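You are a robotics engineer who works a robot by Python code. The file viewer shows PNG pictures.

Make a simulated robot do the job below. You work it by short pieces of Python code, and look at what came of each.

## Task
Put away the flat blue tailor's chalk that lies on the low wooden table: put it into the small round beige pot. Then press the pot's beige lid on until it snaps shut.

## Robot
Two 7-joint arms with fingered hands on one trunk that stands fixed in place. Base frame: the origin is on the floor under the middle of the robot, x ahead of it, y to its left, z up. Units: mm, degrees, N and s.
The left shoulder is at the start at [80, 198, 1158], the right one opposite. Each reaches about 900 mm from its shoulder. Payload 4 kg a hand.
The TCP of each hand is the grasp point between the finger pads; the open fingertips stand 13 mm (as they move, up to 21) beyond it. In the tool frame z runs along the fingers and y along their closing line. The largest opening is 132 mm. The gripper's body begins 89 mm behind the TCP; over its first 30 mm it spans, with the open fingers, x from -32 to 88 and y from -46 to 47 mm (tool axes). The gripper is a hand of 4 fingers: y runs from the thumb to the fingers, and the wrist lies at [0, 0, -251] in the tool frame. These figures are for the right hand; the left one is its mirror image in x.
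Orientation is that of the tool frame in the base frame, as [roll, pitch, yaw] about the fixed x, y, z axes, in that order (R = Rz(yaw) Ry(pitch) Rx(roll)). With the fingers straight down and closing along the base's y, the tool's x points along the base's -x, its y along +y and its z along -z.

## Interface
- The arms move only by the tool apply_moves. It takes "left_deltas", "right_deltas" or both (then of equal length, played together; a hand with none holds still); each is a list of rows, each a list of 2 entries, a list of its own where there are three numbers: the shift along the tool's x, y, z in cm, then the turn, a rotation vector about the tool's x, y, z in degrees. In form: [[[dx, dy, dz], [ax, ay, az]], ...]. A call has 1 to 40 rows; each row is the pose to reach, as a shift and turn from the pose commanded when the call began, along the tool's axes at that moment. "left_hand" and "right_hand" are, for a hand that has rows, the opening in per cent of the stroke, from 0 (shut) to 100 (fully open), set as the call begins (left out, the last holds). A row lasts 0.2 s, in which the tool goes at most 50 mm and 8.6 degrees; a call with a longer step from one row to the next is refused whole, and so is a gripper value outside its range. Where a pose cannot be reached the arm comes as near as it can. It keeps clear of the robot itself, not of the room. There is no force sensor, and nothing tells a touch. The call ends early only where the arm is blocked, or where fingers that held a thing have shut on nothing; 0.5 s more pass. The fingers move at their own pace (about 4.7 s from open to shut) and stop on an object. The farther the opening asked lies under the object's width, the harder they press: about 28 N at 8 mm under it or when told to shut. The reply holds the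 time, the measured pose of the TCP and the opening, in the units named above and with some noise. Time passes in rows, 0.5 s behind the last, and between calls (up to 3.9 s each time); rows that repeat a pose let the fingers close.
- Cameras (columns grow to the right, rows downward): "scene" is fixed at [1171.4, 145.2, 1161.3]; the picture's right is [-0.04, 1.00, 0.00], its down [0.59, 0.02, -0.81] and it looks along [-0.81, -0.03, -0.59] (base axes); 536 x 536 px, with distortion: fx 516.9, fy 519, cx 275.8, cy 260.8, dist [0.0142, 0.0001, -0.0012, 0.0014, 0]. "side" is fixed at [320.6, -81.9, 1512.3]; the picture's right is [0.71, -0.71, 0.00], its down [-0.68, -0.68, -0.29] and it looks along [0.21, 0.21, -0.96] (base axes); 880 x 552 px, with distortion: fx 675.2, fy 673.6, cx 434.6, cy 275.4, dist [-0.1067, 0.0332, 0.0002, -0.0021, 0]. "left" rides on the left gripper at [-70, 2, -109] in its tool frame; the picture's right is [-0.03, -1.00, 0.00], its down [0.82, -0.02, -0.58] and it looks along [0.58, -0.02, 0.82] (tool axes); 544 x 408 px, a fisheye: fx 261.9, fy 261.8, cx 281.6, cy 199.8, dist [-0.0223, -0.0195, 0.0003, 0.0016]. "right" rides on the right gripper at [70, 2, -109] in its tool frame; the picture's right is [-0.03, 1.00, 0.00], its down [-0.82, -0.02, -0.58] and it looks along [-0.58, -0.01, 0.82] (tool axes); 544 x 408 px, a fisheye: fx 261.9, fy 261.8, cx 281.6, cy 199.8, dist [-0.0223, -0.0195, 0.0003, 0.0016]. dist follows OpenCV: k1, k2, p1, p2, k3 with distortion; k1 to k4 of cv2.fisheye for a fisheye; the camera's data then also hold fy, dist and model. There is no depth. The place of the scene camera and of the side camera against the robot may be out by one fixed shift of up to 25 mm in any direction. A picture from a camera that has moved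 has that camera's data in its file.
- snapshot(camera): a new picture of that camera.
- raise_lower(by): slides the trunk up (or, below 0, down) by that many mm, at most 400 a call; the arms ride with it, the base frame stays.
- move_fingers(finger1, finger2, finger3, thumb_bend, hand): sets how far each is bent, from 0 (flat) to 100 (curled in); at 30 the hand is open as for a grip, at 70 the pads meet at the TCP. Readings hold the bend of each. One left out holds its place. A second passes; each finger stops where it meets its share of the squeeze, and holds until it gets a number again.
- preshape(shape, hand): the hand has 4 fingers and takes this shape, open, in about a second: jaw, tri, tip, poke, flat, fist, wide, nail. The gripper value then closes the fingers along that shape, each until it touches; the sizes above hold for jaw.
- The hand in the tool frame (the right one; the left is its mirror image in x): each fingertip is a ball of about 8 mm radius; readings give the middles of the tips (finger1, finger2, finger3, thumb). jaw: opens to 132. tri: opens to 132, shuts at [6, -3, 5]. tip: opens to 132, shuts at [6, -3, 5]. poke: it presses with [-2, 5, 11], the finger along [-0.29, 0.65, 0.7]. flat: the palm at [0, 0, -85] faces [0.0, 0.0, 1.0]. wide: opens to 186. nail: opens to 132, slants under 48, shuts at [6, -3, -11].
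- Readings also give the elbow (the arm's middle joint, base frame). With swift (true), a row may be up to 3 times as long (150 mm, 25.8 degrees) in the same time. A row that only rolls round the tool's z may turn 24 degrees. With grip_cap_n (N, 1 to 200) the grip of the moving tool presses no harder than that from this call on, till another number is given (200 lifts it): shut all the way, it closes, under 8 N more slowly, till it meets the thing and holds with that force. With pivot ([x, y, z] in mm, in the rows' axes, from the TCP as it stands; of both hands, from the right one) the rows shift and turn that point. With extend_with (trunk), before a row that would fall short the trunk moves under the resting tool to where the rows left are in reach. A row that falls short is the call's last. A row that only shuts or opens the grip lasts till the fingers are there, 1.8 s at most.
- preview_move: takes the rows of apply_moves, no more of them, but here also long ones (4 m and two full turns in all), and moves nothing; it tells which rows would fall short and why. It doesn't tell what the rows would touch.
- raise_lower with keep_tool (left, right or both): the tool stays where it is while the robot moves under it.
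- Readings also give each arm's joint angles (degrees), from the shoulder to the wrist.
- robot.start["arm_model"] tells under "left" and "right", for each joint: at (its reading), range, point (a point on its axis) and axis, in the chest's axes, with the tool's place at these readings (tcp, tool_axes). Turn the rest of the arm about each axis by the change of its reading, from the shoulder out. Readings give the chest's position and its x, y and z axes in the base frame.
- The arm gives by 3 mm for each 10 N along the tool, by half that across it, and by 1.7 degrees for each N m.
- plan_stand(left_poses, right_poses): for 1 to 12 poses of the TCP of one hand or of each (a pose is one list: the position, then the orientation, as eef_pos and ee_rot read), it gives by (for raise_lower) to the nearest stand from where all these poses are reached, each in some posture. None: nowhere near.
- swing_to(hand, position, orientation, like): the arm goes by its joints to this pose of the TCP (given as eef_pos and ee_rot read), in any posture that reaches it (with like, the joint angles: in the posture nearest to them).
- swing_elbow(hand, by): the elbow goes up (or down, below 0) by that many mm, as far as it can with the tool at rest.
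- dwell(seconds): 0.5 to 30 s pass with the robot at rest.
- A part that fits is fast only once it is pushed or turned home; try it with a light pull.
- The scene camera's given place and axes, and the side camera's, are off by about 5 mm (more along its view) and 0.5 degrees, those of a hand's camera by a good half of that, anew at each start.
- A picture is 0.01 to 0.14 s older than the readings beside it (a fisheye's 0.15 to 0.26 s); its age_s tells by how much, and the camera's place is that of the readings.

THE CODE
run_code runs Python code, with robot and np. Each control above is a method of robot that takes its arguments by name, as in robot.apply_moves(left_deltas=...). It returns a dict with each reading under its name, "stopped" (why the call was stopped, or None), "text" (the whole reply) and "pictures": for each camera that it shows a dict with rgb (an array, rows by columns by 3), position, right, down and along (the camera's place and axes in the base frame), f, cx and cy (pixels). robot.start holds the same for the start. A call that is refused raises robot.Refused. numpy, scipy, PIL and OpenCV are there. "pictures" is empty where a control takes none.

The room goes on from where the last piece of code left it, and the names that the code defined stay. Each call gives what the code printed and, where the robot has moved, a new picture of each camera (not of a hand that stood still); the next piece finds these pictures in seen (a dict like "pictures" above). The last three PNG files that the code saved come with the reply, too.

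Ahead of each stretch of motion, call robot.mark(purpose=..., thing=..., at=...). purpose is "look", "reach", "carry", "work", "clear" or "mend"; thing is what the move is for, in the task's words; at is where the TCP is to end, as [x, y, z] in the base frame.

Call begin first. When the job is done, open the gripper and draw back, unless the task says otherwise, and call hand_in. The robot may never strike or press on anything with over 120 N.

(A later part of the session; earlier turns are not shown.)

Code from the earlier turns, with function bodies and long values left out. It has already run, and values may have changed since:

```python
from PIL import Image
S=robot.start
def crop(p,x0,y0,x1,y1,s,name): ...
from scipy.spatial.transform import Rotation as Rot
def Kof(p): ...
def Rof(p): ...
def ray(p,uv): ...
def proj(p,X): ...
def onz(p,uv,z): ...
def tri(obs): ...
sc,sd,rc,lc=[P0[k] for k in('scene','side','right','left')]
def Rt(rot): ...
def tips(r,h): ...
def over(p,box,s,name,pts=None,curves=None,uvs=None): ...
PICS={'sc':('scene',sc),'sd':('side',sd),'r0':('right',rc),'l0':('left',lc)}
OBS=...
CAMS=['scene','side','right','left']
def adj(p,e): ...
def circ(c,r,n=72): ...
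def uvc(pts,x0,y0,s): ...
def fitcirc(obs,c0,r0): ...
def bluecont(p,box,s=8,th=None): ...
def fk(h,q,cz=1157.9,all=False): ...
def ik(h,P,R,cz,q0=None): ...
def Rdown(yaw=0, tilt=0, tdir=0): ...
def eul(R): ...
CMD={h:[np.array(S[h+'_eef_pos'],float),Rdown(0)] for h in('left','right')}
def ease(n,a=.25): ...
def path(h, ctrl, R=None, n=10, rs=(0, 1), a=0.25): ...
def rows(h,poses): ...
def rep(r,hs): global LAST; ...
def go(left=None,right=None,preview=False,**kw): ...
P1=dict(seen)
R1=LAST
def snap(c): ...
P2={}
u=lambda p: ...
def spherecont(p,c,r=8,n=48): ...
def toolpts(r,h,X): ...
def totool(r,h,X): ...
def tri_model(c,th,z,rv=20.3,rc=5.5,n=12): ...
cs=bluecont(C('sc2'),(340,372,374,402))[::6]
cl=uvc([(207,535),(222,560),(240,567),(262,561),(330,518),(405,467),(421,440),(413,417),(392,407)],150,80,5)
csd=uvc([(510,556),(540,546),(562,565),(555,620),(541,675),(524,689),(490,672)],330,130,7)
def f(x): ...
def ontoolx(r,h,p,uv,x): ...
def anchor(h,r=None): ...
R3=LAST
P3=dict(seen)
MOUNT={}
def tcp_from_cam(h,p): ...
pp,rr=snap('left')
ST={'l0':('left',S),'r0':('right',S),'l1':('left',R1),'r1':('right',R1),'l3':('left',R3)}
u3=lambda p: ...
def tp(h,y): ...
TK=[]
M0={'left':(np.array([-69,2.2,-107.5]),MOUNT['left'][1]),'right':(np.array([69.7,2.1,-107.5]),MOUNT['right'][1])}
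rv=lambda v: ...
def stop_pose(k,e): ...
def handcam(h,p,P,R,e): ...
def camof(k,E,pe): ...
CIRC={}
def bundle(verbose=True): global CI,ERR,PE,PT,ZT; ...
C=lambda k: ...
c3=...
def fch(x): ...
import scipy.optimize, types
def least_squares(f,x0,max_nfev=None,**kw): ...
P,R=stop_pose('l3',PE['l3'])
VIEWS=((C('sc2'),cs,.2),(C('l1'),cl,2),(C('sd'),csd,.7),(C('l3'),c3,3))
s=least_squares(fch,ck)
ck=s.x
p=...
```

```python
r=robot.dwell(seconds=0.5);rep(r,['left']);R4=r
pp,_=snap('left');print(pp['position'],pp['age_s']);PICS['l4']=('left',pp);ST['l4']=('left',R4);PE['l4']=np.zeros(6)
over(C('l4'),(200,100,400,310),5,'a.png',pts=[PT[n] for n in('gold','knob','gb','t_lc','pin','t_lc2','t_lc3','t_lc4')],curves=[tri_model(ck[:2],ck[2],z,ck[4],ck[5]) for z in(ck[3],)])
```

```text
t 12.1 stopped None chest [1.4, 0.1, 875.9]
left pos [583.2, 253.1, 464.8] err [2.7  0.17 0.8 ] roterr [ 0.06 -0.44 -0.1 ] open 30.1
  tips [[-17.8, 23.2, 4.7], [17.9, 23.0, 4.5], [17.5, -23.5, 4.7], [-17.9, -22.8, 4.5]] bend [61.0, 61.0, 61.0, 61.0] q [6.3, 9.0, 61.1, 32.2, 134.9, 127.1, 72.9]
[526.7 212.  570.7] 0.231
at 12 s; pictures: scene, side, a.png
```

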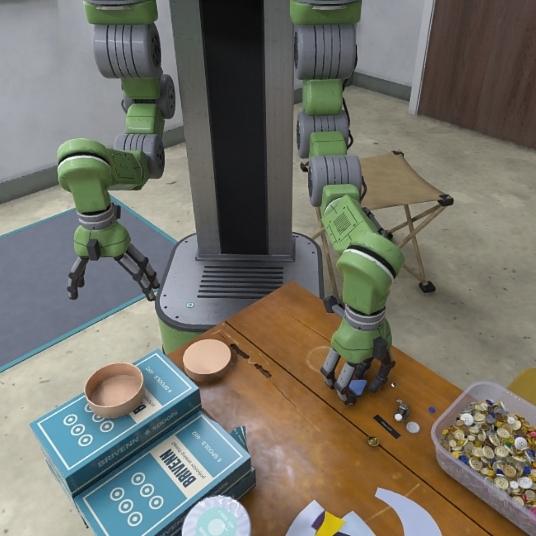

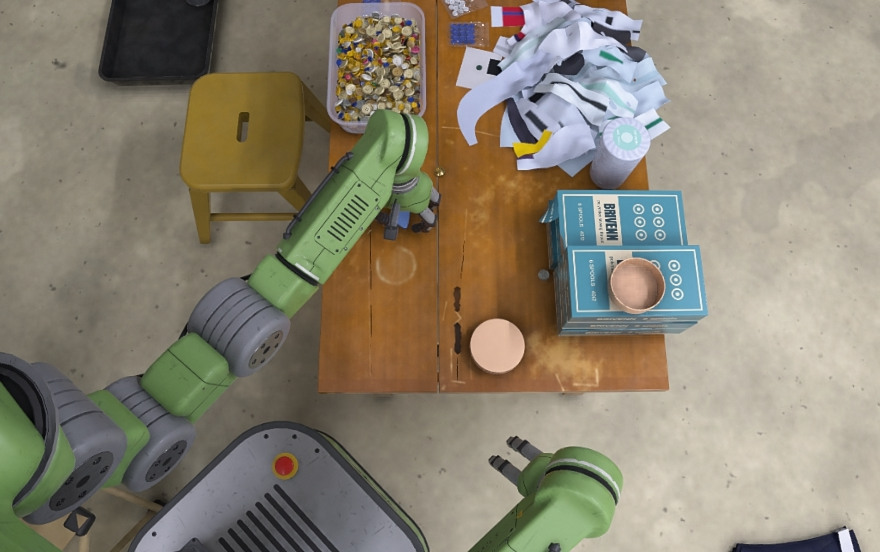

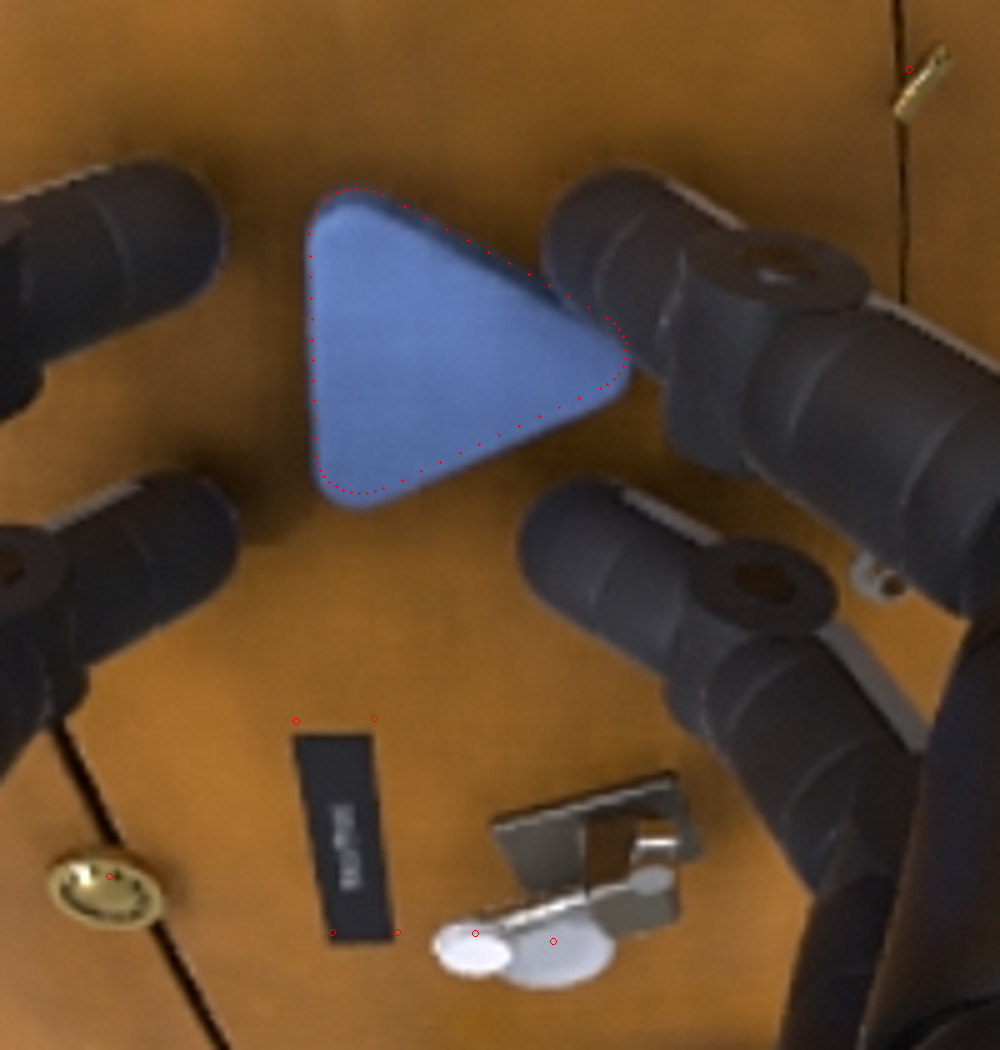

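```python
import inspect
for n,p in dict(gold=(105,887),knob=(472,947),gb=(550,950),t_lc=(331,942),pin=(922,82),t_lc2=(395,942),t_lc3=(292,735),t_lc4=(372,733)).items(): OBS[n]['l4']=u3(p)
TK=[(k,'l4' if (k=='sc3') else st,t,uv,s) for k,st,t,uv,s in TK if not(k=='sc2' and st=='l1')]
for t,p in zip(tp('left',23.1),[(142,241),(169,541),(591,551),(625,251)]): TK.append(('l4','l4',t,u3(p),.6))
LOOSE={'l1','l3'}
def stop_pose(k,e):
    h,r=ST[k];e=e*(3 if k in LOOSE else .5);return np.array(r[h+'_eef_pos'])+e[:3],rv(e[3:])@Rt(r[h+'_ee_rot'])
bundle()
P,R=stop_pose('l4',PE['l4']);print('true tcp',P,eul(R),'tips above table',(P+tp('left',23)@R.T)[:,2]-8-ZT)
c4=uvc([(306,260),(309,370),(315,470),(335,500),(362,507),(400,496),(500,450),(610,403),(631,372),(520,288),(420,227),(355,203),(320,215)],200,100,5)
VIEWS=((C('sc2'),cs,.2),(C('l1'),cl,2),(C('sd'),csd,.7),(C('l3'),c3,3),(C('l4'),c4,3))
s=least_squares(fch,ck);ck=s.x;print(ck,np.std(s.fun),'in tool',(np.r_[ck[:2],ck[3]]-P)@R)
over(C('l4'),(230,120,340,220),10,'a.png',curves=[tri_model(ck[:2],ck[2],z,ck[4],ck[5]) for z in(ck[3],ZT)]+[spherecont(C('l4'),t) for t in P+tp('left',23.1)@R.T])
```

```text
cost 56.42919922380857 ZT 448.825909180313 shift [ 2.32 -0.97 -9.41]
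{'scene': array([-1.77, 11.69,  5.22,  0.13, -0.13,  0.41]), 'side': array([ 1.86,  1.03,  7.71, -0.16, -0.17,  0.22]), 'right': array([-5.02,  1.04, -3.15,  0.46,  0.05, -0.11]), 'left': array([ 0.53, -3.19, -0.55,  0.07,  0.25, -0.03])}
{'l0': array([ 0.28, -0.97, -0.03, -0.01, -0.  , -0.15]), 'r0': array([ 0.26,  1.18,  0.13, -0.14,  0.08,  0.05]), 'l1': array([ 0.68, -0.23, -0.69,  0.08,  0.02,  0.09]), 'r1': array([-0.18, -0.67,  0.67, -0.05, -0.  , -0.02]), 'l3': array([-0.54,  0.23,  1.54,  0.04,  0.08,  0.03]), 'l4': array([-0.4 ,  0.5 , -0.86,  0.04, -0.05,  0.08])}
{}
sc {'t_corner': [-0.5, -0.2], 't_crack': [-1.0, -0.5], 't_b1': [0.1, -0.0], 't_b2': [-0.1, -0.1], 'blue': [-0.0, 0.0], 'eye': [0.1, -0.2], 'lid': [0.2, 0.2], 'gold': [-0.1, 0.2], 't_label': [-0.1, -0.1], 'bx1': [-0.1, 0.0], 'bx2': [0.4, -0.1], 'bx3': [-0.0, 0.0], 'bx4': [-0.2, -0.0], 'knob': [0.1, -0.0], 'gb': [0.1, 0.2], 't_lc': [-0.2, 0.1], 't_lc2': [0.2, 0.1], 't_lc3': [-0.0, 0.4], 't_lc4': [0.4, 0.0]}
sd {'t_corner': [0.4, 0.0], 't_crack': [-0.3, -0.2], 't_b1': [0.0, -0.2], 't_b2': [0.1, 0.2], 'blue': [0.2, 0.0], 'eye': [0.3, -0.1], 'lid': [-0.1, 0.3], 'gold': [-0.2, 0.2], 't_label': [0.0, -0.2], 'bx1': [-0.2, -0.0], 'bx2': [0.3, -0.3], 'bx3': [-0.0, -0.0], 'bx4': [-0.0, -0.0], 't_c2': [-0.6, 0.0], 'grey': [0.3, -0.0], 'knob': [0.2, -0.1], 'gb': [0.1, 0.2], 't_lc': [-0.1, 0.4], 'pin': [-0.3, -0.2], 't_lc2': [-0.0, 0.1], 't_lc3': [0.1, -0.1], 't_lc4': [0.1, 0.1]}
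r0 {'t_corner': [0.8, 0.0], 't_crack': [0.4, 1.3], 't_b1': [-0.2, -0.3], 'blue': [-0.0, -0.5], 'eye': [-0.3, -0.5], 'lid': [0.0, 0.3], 'bx1': [-0.1, 0.1], 'bx2': [-0.6, -0.2], 'bx4': [0.4, -0.2], 't_c2': [-0.6, 0.8], 'grey': [0.3, -0.2]}
l0 {'t_corner': [-0.5, 0.2], 't_crack': [0.2, 0.7], 't_b1': [0.2, -0.1], 't_b2': [-0.4, -0.2], 'lid': [0.3, 0.0], 'pin': [0.1, -0.4]}
l1 {'blue': [0.0, 0.1], 'eye': [0.1, 0.1], 'knob': [-0.2, -0.3], 'gb': [-0.2, -0.3], 't_lc': [0.3, 0.5], 'pin': [-0.0, -0.0]}
l3 {'gold': [0.0, 0.1], 'knob': [-0.0, 0.3], 'gb': [-0.0, 0.1], 't_lc': [0.0, -0.2], 'pin': [0.0, -0.0], 't_lc2': [-0.0, -0.2], 't_lc3': [-0.0, -0.1], 't_lc4': [0.0, 0.1]}
l4 {'gold': [-0.0, 0.0], 'knob': [0.2, -0.1], 'gb': [0.3, 0.3], 't_lc': [-0.2, 0.1], 'pin': [-0.0, -0.1], 't_lc2': [-0.0, 0.1], 't_lc3': [0.1, -0.1], 't_lc4': [-0.1, -0.2]}
tips scr0 [[0.2, -0.4], [0.0, 0.2], [-0.2, -0.0], [0.0, 0.1]]
tips scl0 [[0.8, 0.1], [-0.4, 0.3]]
tips sdl0 [[-1.1, -0.7], [-1.2, -0.2]]
tips sdr0 [[1.7, 1.1], [1.3, 0.5]]
tips l1l1 [[0.3, 0.5], [0.5, 0.2], [-0.6, -0.2], [-0.6, 0.2]]
tips l3l3 [[0.0, 0.0], [0.1, 0.4], [-0.1, -0.1], [0.5, -0.2]]
tips sc2r1 [[-0.1, -0.4], [0.0, 0.3], [0.5, 0.2], [0.2, 0.5]]
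tips sc3l4 [[-0.1, -0.6], [-0.0, -0.4], [-0.0, -0.1]]
tips l4l4 [[-0.2, -0.2], [-0.1, 0.2], [-0.3, -0.3], [0.3, -0.4]]
true tcp [583.   253.35 464.37] [179.80529291036257, -0.43119892487444017, 34.44184199590518] tips above table [2.49 2.76 2.6  2.33]
[578.44 256.6    4.97 454.78  20.37   4.96] 0.33353740311694535 in tool [-2.   -5.29  9.56]
at 12 s; pictures: a.png
```

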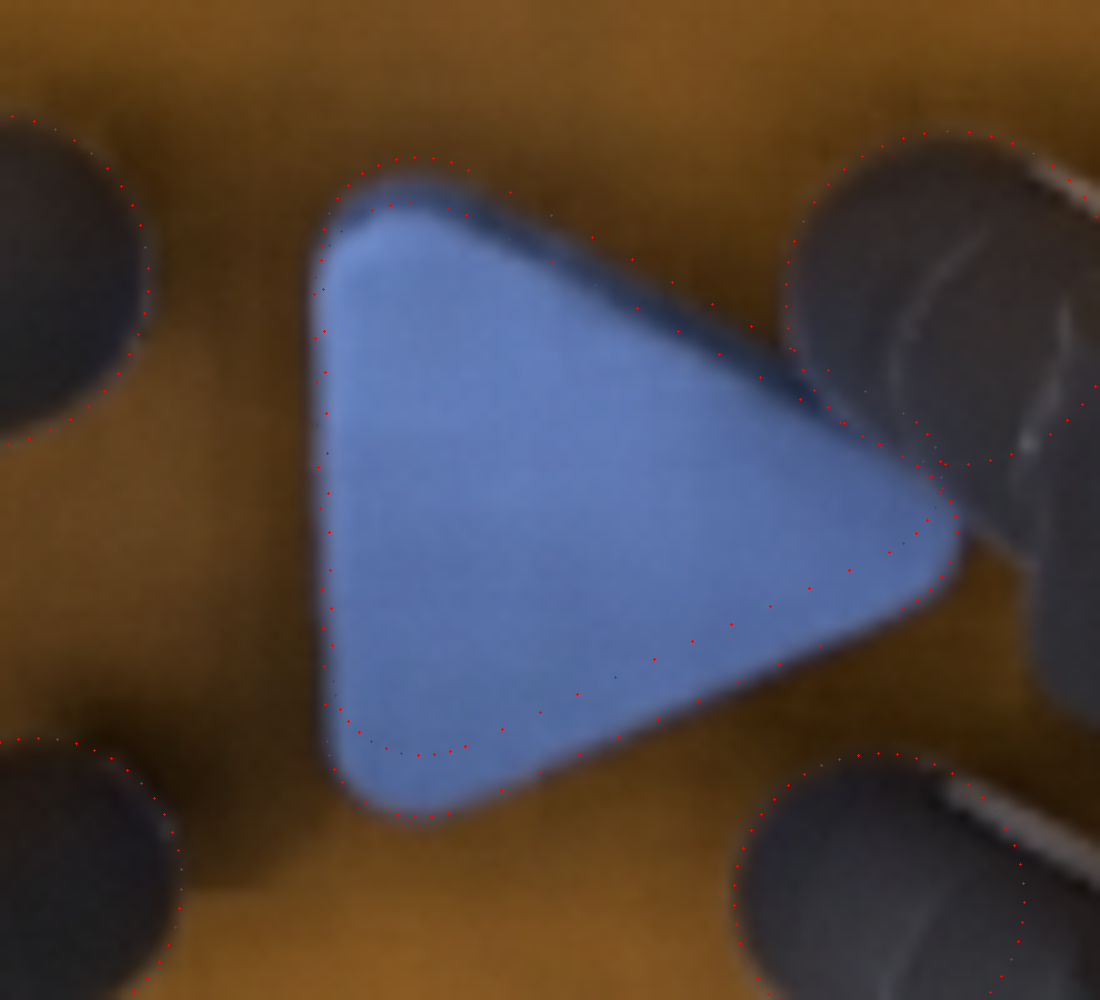

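```python
anchor('left',R4);Pc,Rc=CMD['left']
r=go(left=[(Pc+Rc@[-2,-.3,0]+[0,0,-3],Rdown(125-270))]*2)
R5=r
```

```text
t 12.6 stopped None chest [0.9, -0.1, 876.0]
left pos [582.5, 252.3, 464.8] err [1.12 0.08 3.02] roterr [ 0.23 -0.33  0.2 ] open 30.3
  tips [[-17.1, 22.5, 4.4], [17.9, 23.0, 4.5], [17.5, -23.5, 4.7], [-17.9, -22.8, 4.5]] bend [61.0, 61.0, 61.0, 61.0] q [6.2, 9.4, 60.7, 32.0, 134.6, 127.3, 73.6]
at 13 s; pictures: scene, side
```

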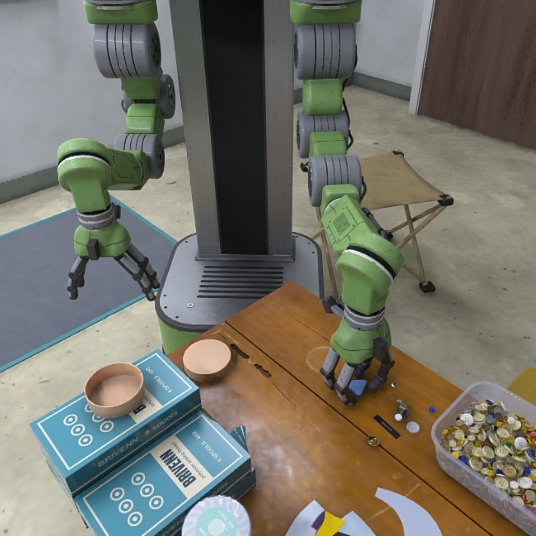

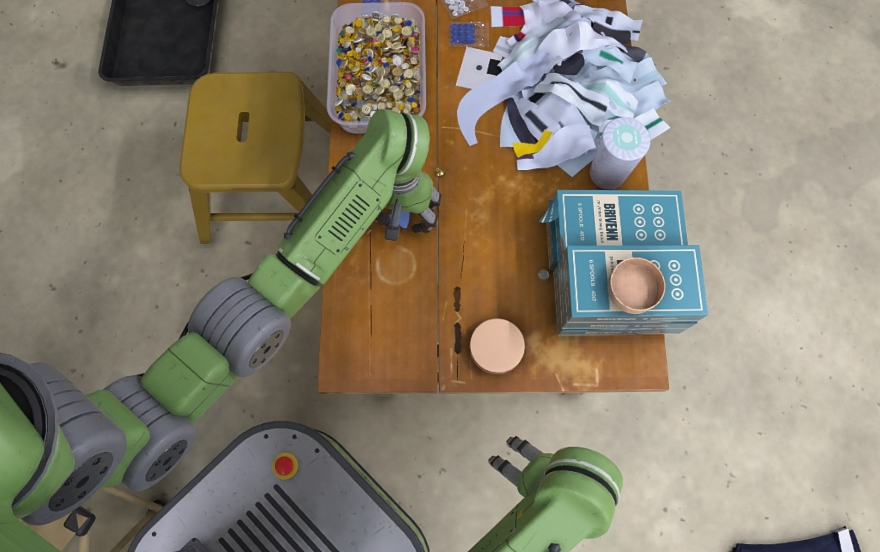

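```python
def hc(h,r,p,e=None):
    return handcam(h,p,np.array(r[h+'_eef_pos']),Rt(r[h+'_ee_rot']),ERR[h])
p=hc('left',R5,seen['left']);print(seen['left']['position'])
over(p,(200,100,400,310),5,'a.png',pts=[PT[n] for n in('gold','knob','gb','t_lc','pin','t_lc2','t_lc3','t_lc4')],curves=[tri_model(ck[:2],ck[2],z,ck[4],ck[5]) for z in(ck[3],)]+[spherecont(p,t) for t in toolpts(R5,'left',tp('left',23.1))])
```

```text
[525.5 209.7 571.7]
at 13 s; pictures: a.png
```

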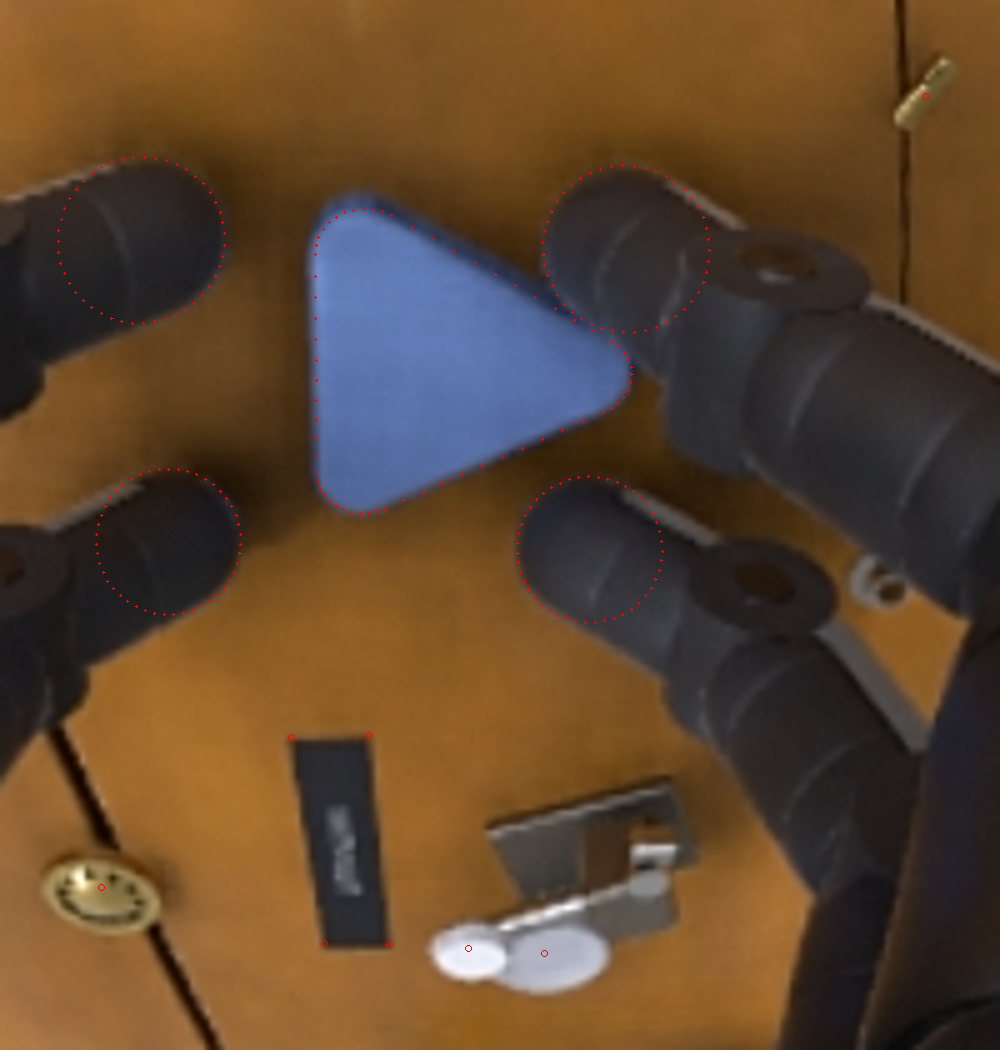

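```python
Pc,Rc=CMD['left']
r=go(left=[(Pc+[0,0,4.7],Rc)]*2)
if r['left_eef_pos'][2]<465.6:
    Pc,Rc=CMD['left']
    r=go(left=[(Pc,Rc)],left_hand=0,grip_cap_n=8)
R6=r
pp,_=snap('left');p=hc('left',R6,pp)
over(p,(200,100,380,260),6,'a.png',curves=[tri_model(ck[:2],ck[2],z,ck[4],ck[5]) for z in(ck[3],)])
```

```text
t 13.5 stopped None chest [1.6, 0.1, 875.8]
left pos [581.2, 250.8, 464.8] err [-0.18 -1.42 -1.68] roterr [0.08 0.06 0.1 ] open 30.2
  tips [[-18.2, 23.1, 5.2], [17.9, 23.0, 4.5], [17.5, -23.5, 4.7], [-17.9, -22.8, 4.5]] bend [61.0, 61.0, 61.0, 61.0] q [6.1, 9.0, 61.3, 31.9, 134.2, 128.1, 73.2]
t 15.4 stopped None chest [1.3, -0.1, 875.9]
left pos [580.5, 250.5, 467.2] err [-0.88 -1.72  0.72] roterr [ 0.06 -0.08  0.1 ] open 1.6
  tips [[-17.6, 9.0, 4.9], [17.8, 8.3, 4.9], [18.3, -7.8, 5.5], [-19.3, -5.4, 4.7]] bend [70.0, 70.0, 70.0, 71.0] q [6.1, 9.2, 61.4, 31.8, 134.1, 128.3, 73.1]
at 15 s; pictures: scene, left, side, a.png
```

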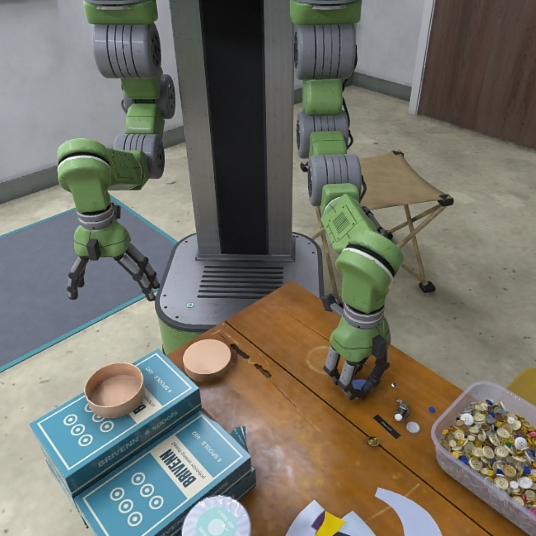

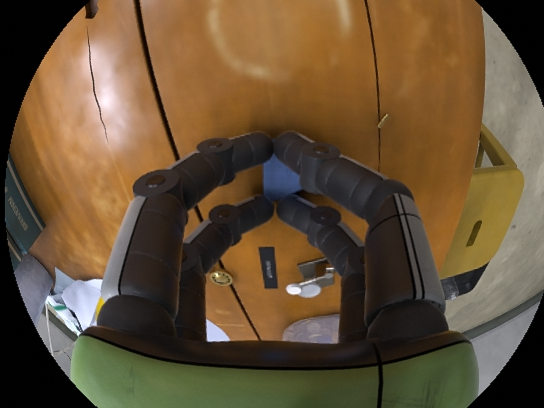

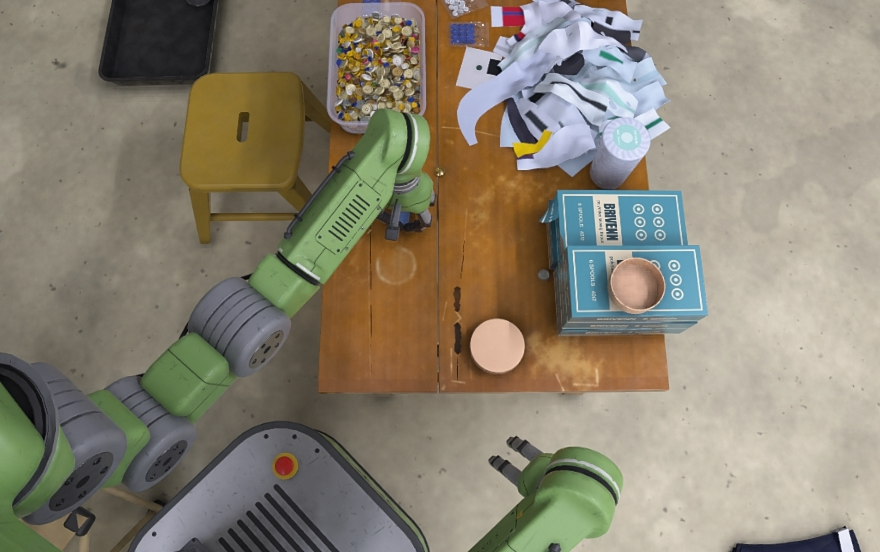

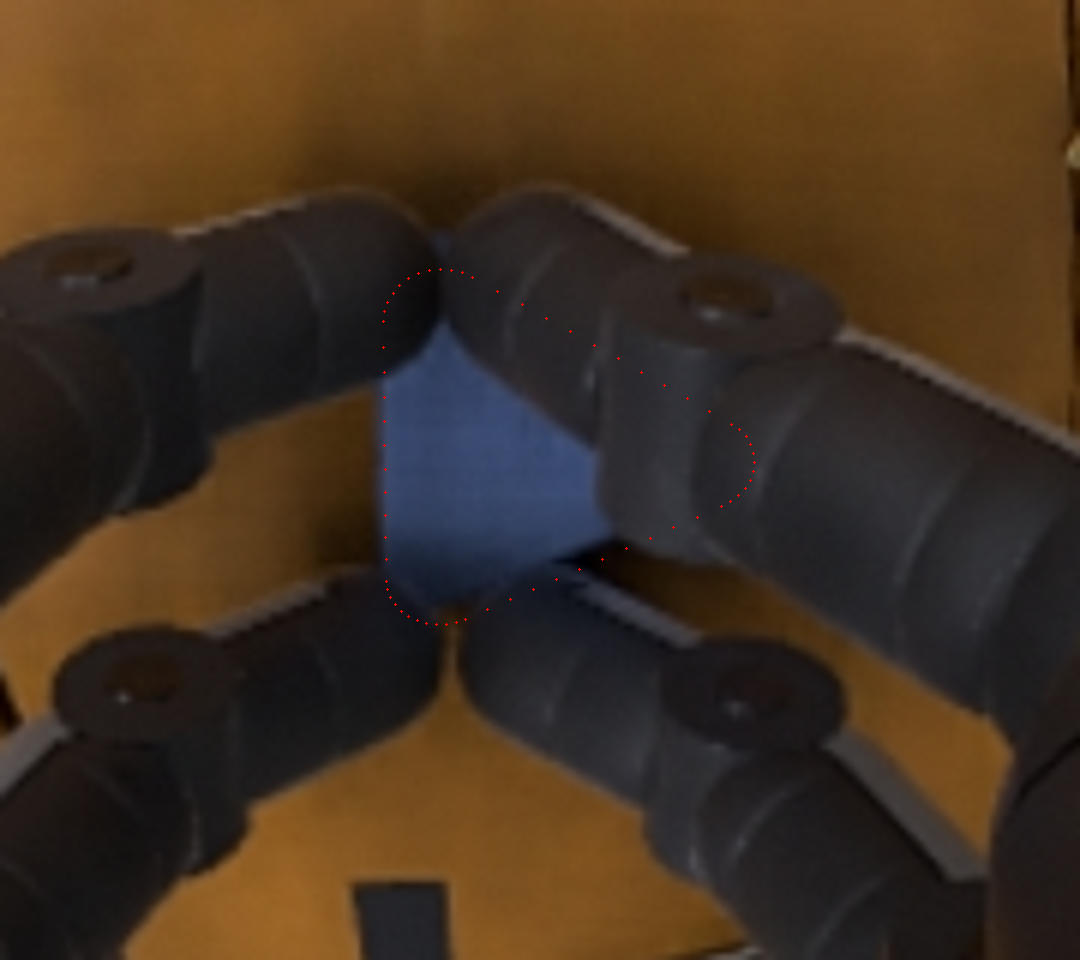

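```python
CMD['left']=[np.array([581.0,250.8,464.0]),CMD['left'][1]]
robot.mark(purpose='mend',thing="flat blue tailor's chalk",at=[581,251,486])
r=go(left=path('left',[[581,250.8,486]],n=4,a=.4))
r=robot.preshape(shape='nail',hand='left');rep(r,['left']);print(r['text']);R7=r
```

```text
t 16.5 stopped None chest [1.6, 0.2, 875.9]
left pos [579.4, 252.9, 487.2] err [-1.6  2.1  1.2] roterr [0.08 0.06 0.2 ] open 0.8
  tips [[-18.1, 7.5, 4.4], [17.8, 8.3, 4.9], [18.3, -7.8, 5.5], [-18.8, -5.7, 5.0]] bend [70.0, 70.0, 70.0, 71.0] q [6.2, 9.0, 64.7, 30.9, 131.6, 132.0, 70.6]
t 17.4 stopped None chest [1.6, 0.1, 875.9]
left pos [579.4, 252.8, 486.8] err [-1.6  2.   0.8] roterr [0.16 0.11 0.1 ] open 124.7
  tips [[-17.7, 72.2, 5.9], [18.1, 71.0, 6.8], [17.7, -71.7, 6.4], [-18.6, -71.5, 6.8]] bend [31.0, 32.0, 31.0, 33.0] q [6.2, 9.1, 64.6, 30.8, 131.6, 132.0, 70.6]
clock: 17.4
left_eef_pos: [579.4, 252.8, 486.8]
left_ee_rot: [-179.8, 0.0, 35.1]
left_opening: 124.7
left_shape: nail
left_bend: [31.0, 32.0, 31.0, 33.0]
left_fingertips: [[-17.7, 72.2, 5.9], [18.1, 71.0, 6.8], [17.7, -71.7, 6.4], [-18.6, -71.5, 6.8]]
left_joint angles: [6.2, 9.1, 64.6, 30.8, 131.6, 132.0, 70.6]
left_elbow: [277.0, 218.1, 698.2]
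right_eef_pos: [414.7, -196.5, 525.8]
right_ee_rot: [180.0, -0.1, 180.0]
right_opening: 132.0
right_shape: jaw
right_bend: [30.0, 30.0, 30.0, 30.0]
right_fingertips: [[18.1, 74.2, 5.3], [-17.5, 74.3, 5.0], [-17.9, -74.7, 5.2], [18.0, -73.6, 4.9]]
right_joint angles: [-0.1, -38.5, 88.5, 68.3, 104.7, 165.0, 14.8]
right_elbow: [129.9, -197.0, 666.8]
trunk travel left (down, up): [-283.0, 557.0]
chest position: [1.6, 0.1, 875.9]
chest axes: [[1.0, 0.0, -0.0021], [0.0, 1.0, -0.0002], [0.0021, 0.0002, 1.0]]
at 18 s; pictures: scene, left, side
```

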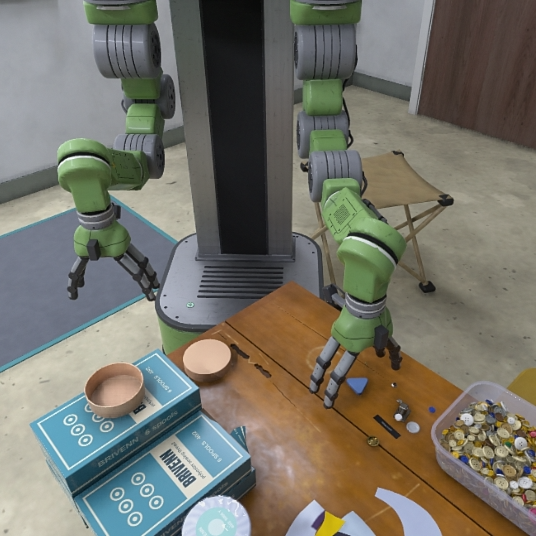

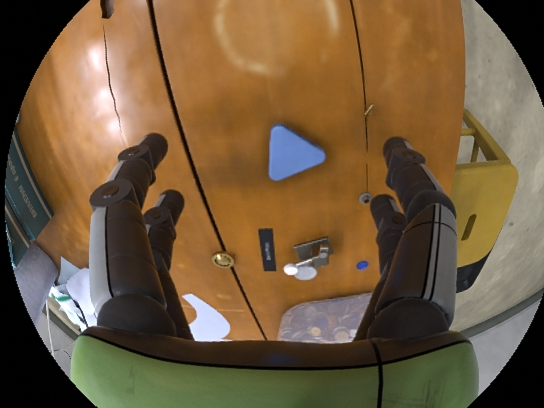

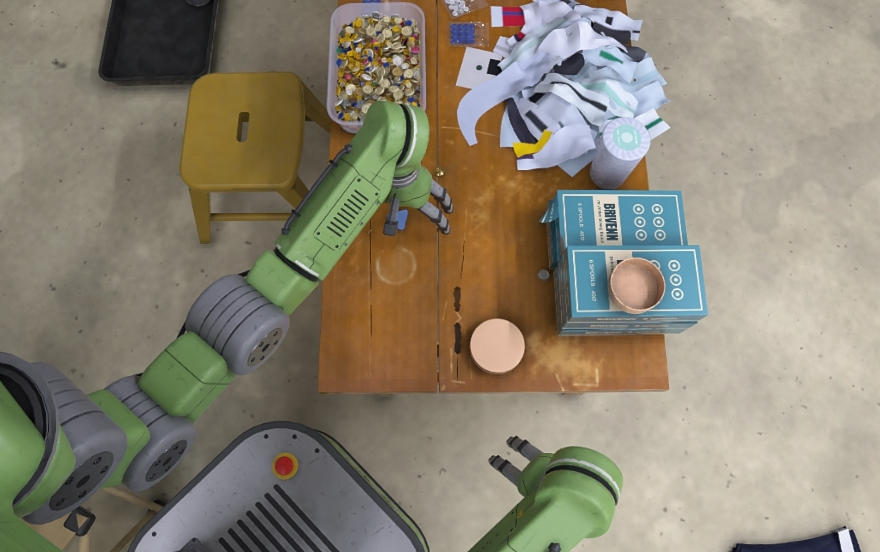

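```python
def fitchalk(p,box,z,x0,free=False):
    global VIEWS
    VIEWS=((p,bluecont(p,box,4,.75)[::8],1),)
    if free:
        s=least_squares(lambda x:fch([*x,ck[4],ck[5]]),[*x0,z],loss='soft_l1',f_scale=.3)
    else: s=least_squares(lambda x:fch([*x,z,ck[4],ck[5]]),x0,loss='soft_l1',f_scale=.3)
    return s.x,np.std(s.fun)
p=hc('left',R7,seen['left']);c7,e=fitchalk(p,(255,110,340,195),ck[3],ck[:3]);print(c7,e,fitchalk(p,(255,110,340,195),ck[3],ck[:3],True))
th=c7[2]+120;vd=np.array([np.cos(np.radians(th)),np.sin(np.radians(th)),0]);RL=Rdown(th-270)
mid=np.r_[c7[:2],0]+3.85*vd;tgt=mid-RL@[-18,0,0]+[0,0,480];print(mid,tgt)
anchor('left',R7)
robot.mark(purpose='reach',thing="flat blue tailor's chalk",at=[float(tgt[0]),float(tgt[1]),455])
r=go(left=path('left',[tgt],RL,n=14),left_hand=33);R8=r
```

```text
[573.3  258.67   2.97] 0.1788176351971527 (array([574.77, 259.9 ,   2.84, 450.78]), np.float64(0.21432296762792366))
[571.21 261.9    0.  ] [586.31 271.69 480.  ]
t 22.6 stopped None chest [1.7, 0.2, 875.9]
left pos [587.8, 272.0, 481.1] err [1.49 0.31 1.1 ] roterr [-0.47  0.17  0.03] open 42.8
  tips [[-17.8, 29.0, -10.7], [17.7, 30.9, -10.8], [17.8, -29.5, -11.8], [-17.8, -30.6, -10.8]] bend [61.0, 61.0, 61.0, 45.0] q [8.5, 11.9, 61.4, 29.9, 133.8, 129.6, 68.0]
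at 23 s; pictures: scene, left, side
```

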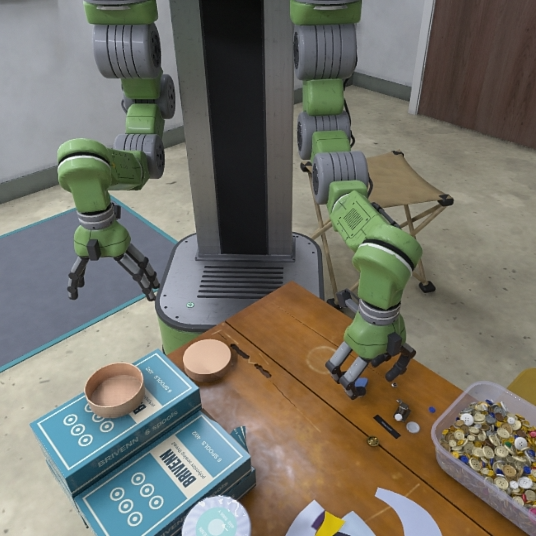

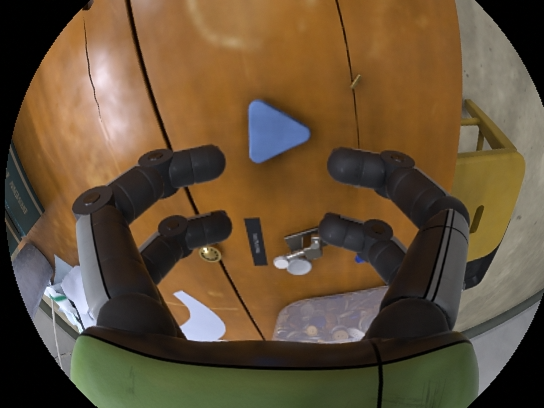

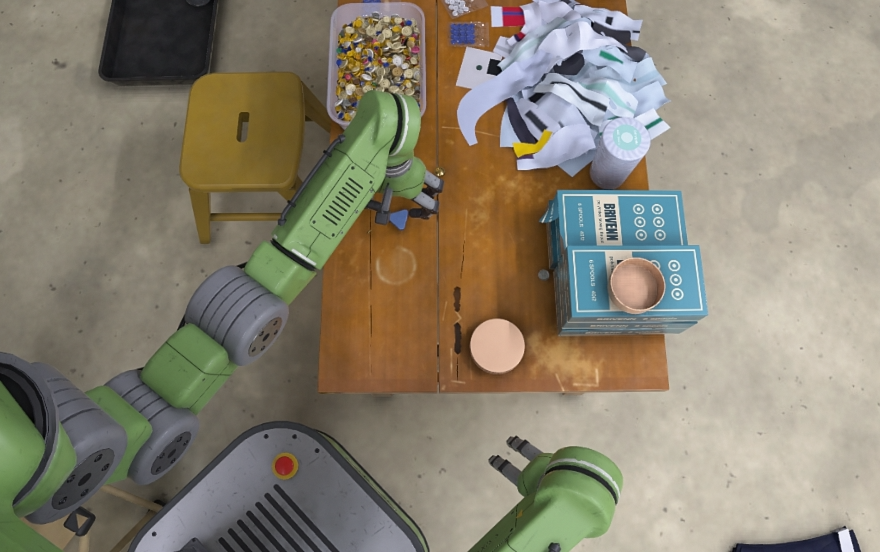

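```python
P8=dict(seen);p=hc('left',R8,P8['left']);c8,e=fitchalk(p,(235,85,325,180),ck[3],c7);print(c8,e,fitchalk(p,(235,85,325,180),ck[3],c7,True))
print('in tool',totool(R8,'left',[*c8[:2],ck[3]]), 'eye',totool(R8,'left',PT['eye']),'pin',totool(R8,'left',PT['pin']),'label',totool(R8,'left',[PT['t_lc3'],PT['t_lc4']]))
over(p,(60,80,480,300),4,'a.png',pts=[PT[n] for n in('gold','knob','gb','t_lc','pin','t_lc2','t_lc3','t_lc4','eye')],curves=[spherecont(p,t) for t in tips(R8,'left')])
s8=adj(P8['scene'],ERR['scene']);over(s8,(315,325,425,425),10,'b.png',pts=tips(R8,'left'))
print('DIP,PIP',ontoolx(R8,'left',p,[(154,156),(91,198),(398,159)],-26.7),ontoolx(R8,'left',p,[(172,222),(377,227)],9.3))
print('foot',totool(R8,'left',onz(p,[(284,238),(318,227),(325,245)],452)))
g=np.clip((p['rgb'][135:260,140:410]/255.)**.55*255,0,255).astype(np.uint8);Image.fromarray(g).resize((270*6,125*6),Image.BICUBIC).save('c.png')
```

```text
[574.72 259.8    2.35] 0.1625327228823457 (array([575.45, 260.17,   2.44, 452.69]), np.float64(0.18991242526056867))
in tool [-17.43   2.97  26.46] eye [ 12.12 -51.41  30.08] pin [-50.38 -39.54  30.21] label [[45.14 22.88 31.89]
 [44.12 12.21 31.97]]
DIP,PIP [[-26.7   48.81 -20.74]
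 [-26.7   62.04 -50.36]
 [-26.7  -49.35 -19.37]] [[  9.3   49.3  -18.76]
 [  9.3  -48.5  -19.58]]
foot [[ 62.54  -6.35  28.63]
 [ 51.53 -29.83  28.59]
 [ 69.34 -37.22  28.42]]
at 23 s; pictures: a.png, b.png, c.png
```

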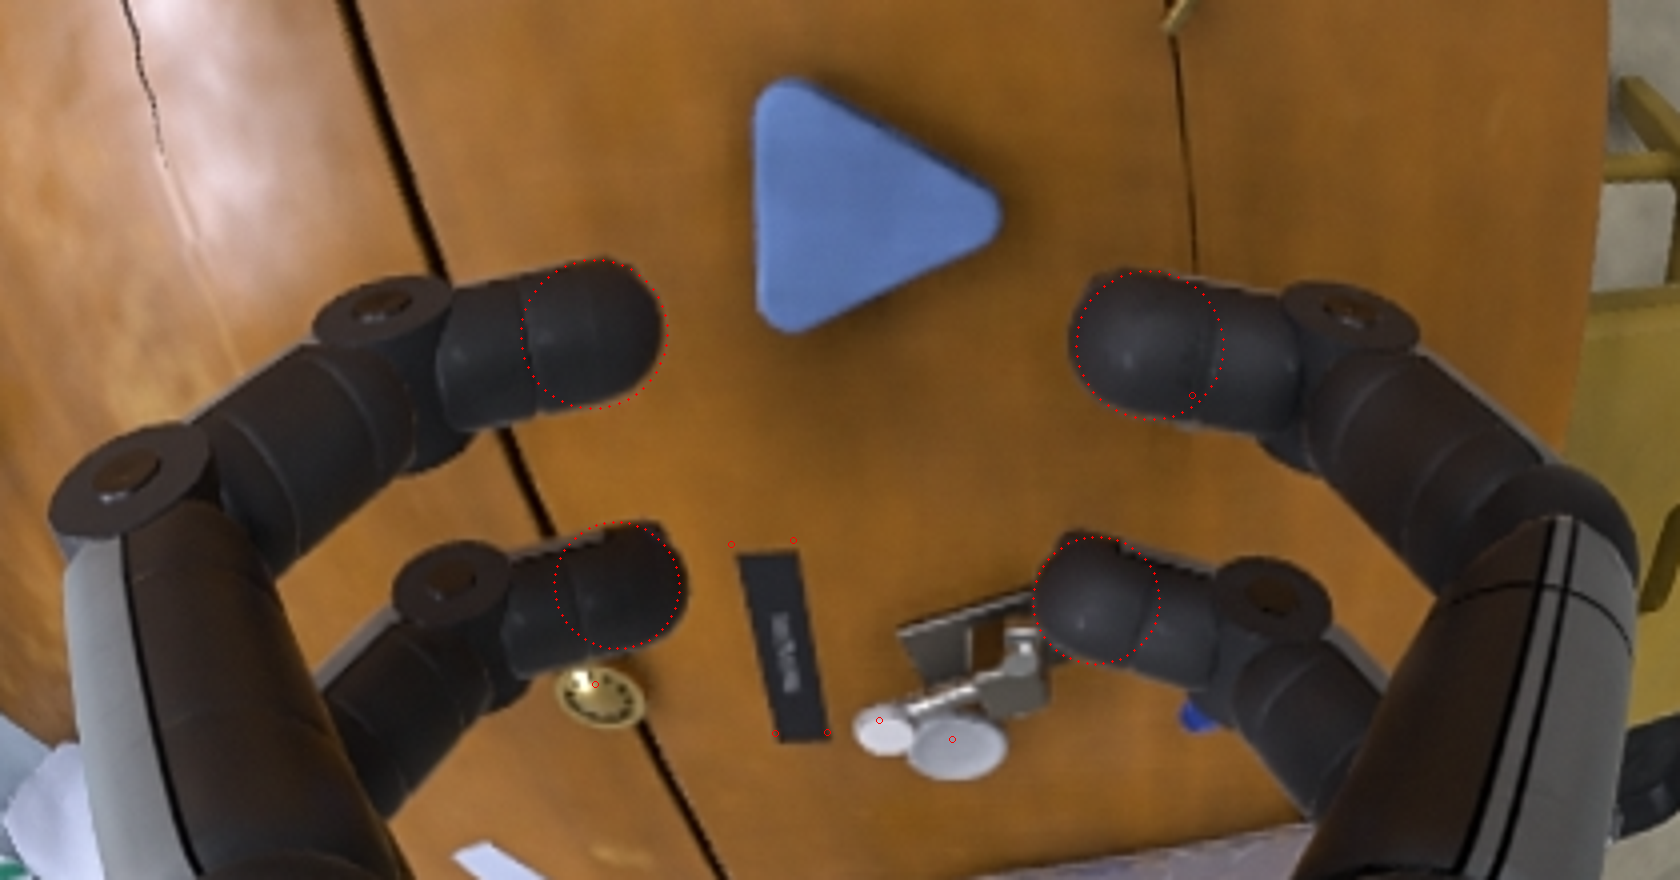

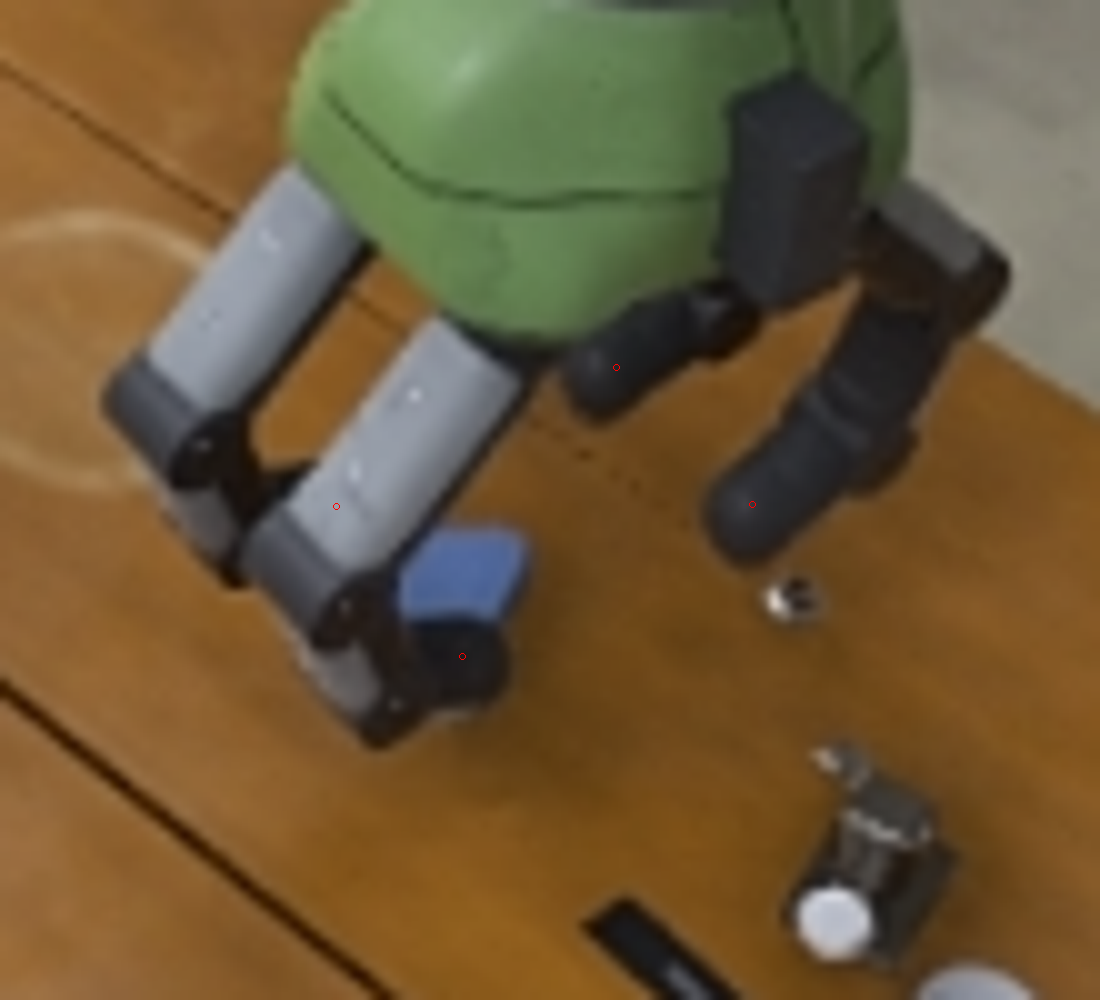

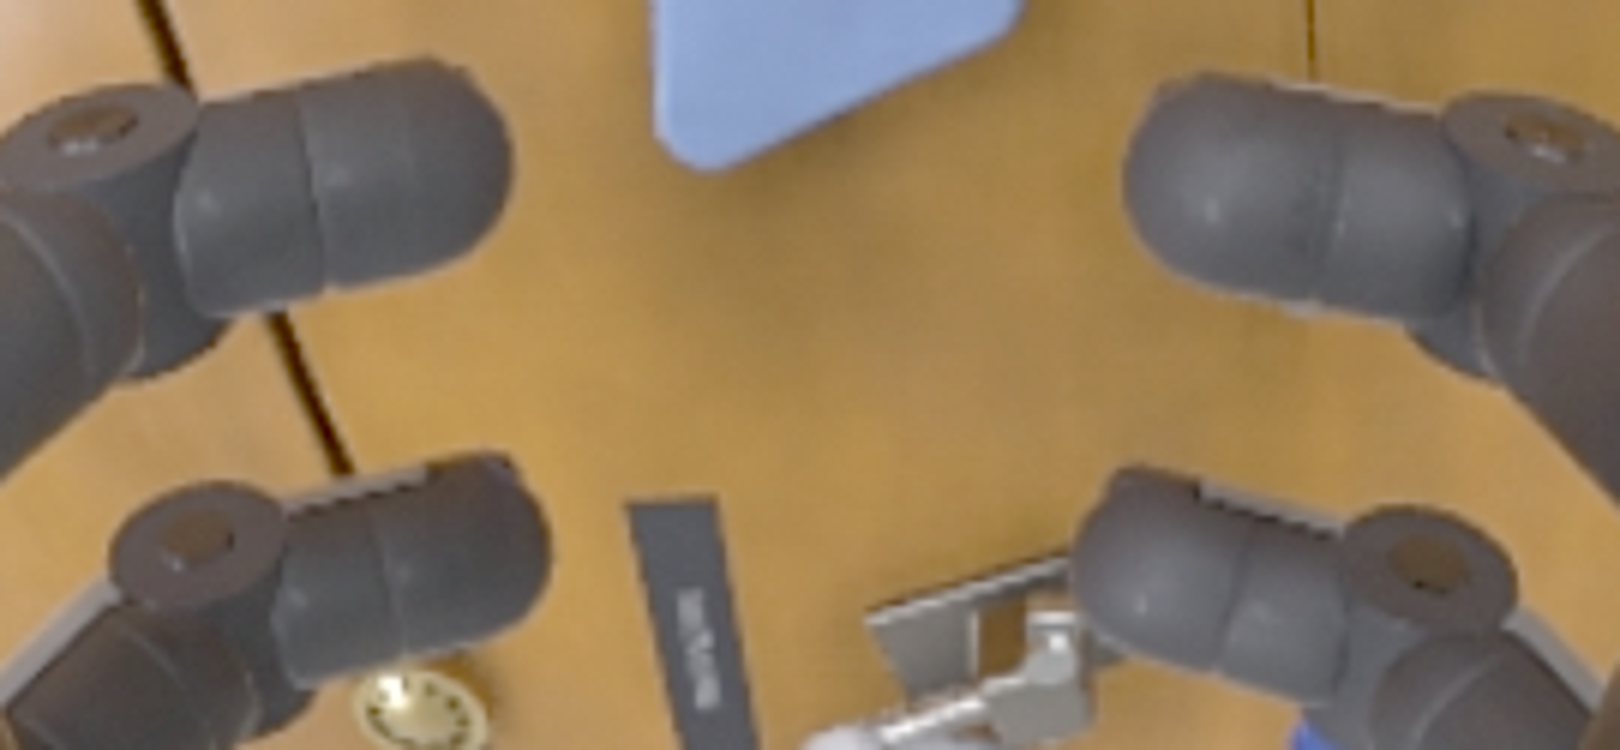

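```python
for x in(12.5,13.5,14.5): print(ontoolx(R8,'left',p,uvc([(507,457),(1120,467)],140,135,6),x))
c=np.array([575,260,0.]);th=122.4;vd=np.array([np.cos(np.radians(th)),np.sin(np.radians(th)),0]);RL=Rdown(th-270)
tgt=c+3.85*vd-RL@[-17.8,0,0]+[0,0,447.3];print(tgt)
anchor('left',R8)
pl=path('left',[tgt+[0,0,15],tgt],RL,n=6,rs=(0,.6),a=.45)
r=go(left=pl);R9=r
```

```text
[[ 12.5   25.99  -4.71]
 [ 12.5  -25.95  -4.51]]
[[ 13.5   26.33  -3.43]
 [ 13.5  -26.26  -3.24]]
[[ 14.5   26.66  -2.16]
 [ 14.5  -26.57  -1.96]]
[587.97 272.79 447.3 ]
t 24.1 stopped None chest [1.4, 0.1, 875.9]
left pos [587.4, 271.3, 447.7] err [-0.57 -1.49  0.4 ] roterr [-0.  -0.   0.1] open 42.8
  tips [[-17.8, 29.0, -10.7], [18.5, 29.0, -10.9], [17.8, -29.5, -11.8], [-17.8, -30.6, -10.8]] bend [61.0, 61.0, 61.0, 45.0] q [8.2, 12.6, 55.5, 31.5, 136.8, 123.9, 71.2]
at 24 s; pictures: scene, left, side
```

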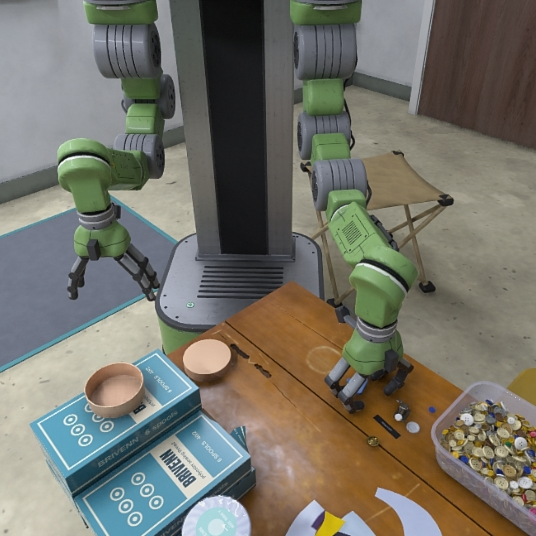

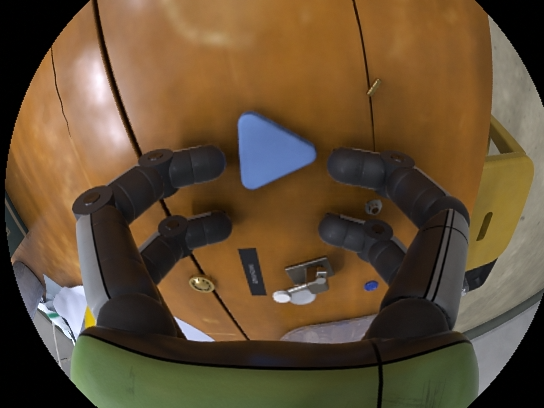

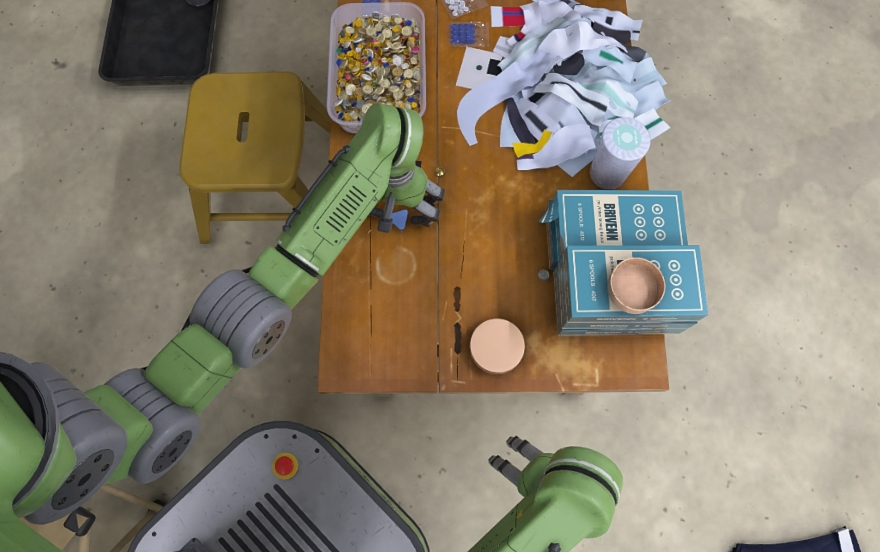

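```python
p=hc('left',R9,seen['left']);c9,e=fitchalk(p,(228,100,325,200),ck[3],c8,True);print(c9,e,totool(R9,'left',[c9[0],c9[1],c9[3]]))
s9=adj(seen['scene'],ERR['scene']);over(s9,(315,335,425,435),10,'b.png',curves=[spherecont(s9,t,n=20) for t in tips(R9,'left')])
over(p,(170,60,400,320),4,'a.png',pts=[PT[n] for n in('gold','knob','gb','t_lc','pin','t_lc2','t_lc3','t_lc4','eye','blue')])
for r in (R4,R5,R6,R7,R8,R9): print(fk('left',r['left_joint angles'],r['chest position'][2])[0]-r['left_eef_pos'])
```

```text
[573.52 258.18   2.69 450.94] 0.14956815365968343 [-18.76   3.61  -3.24]
[-0.89 -0.58  0.62]
[-0.33  0.07 -0.17]
[-0.04  0.23  0.32]
[-0.1  -0.94  1.1 ]
[-1.51 -1.41  0.19]
[ 0.08 -0.84 -0.67]
at 24 s; pictures: b.png, a.png
```

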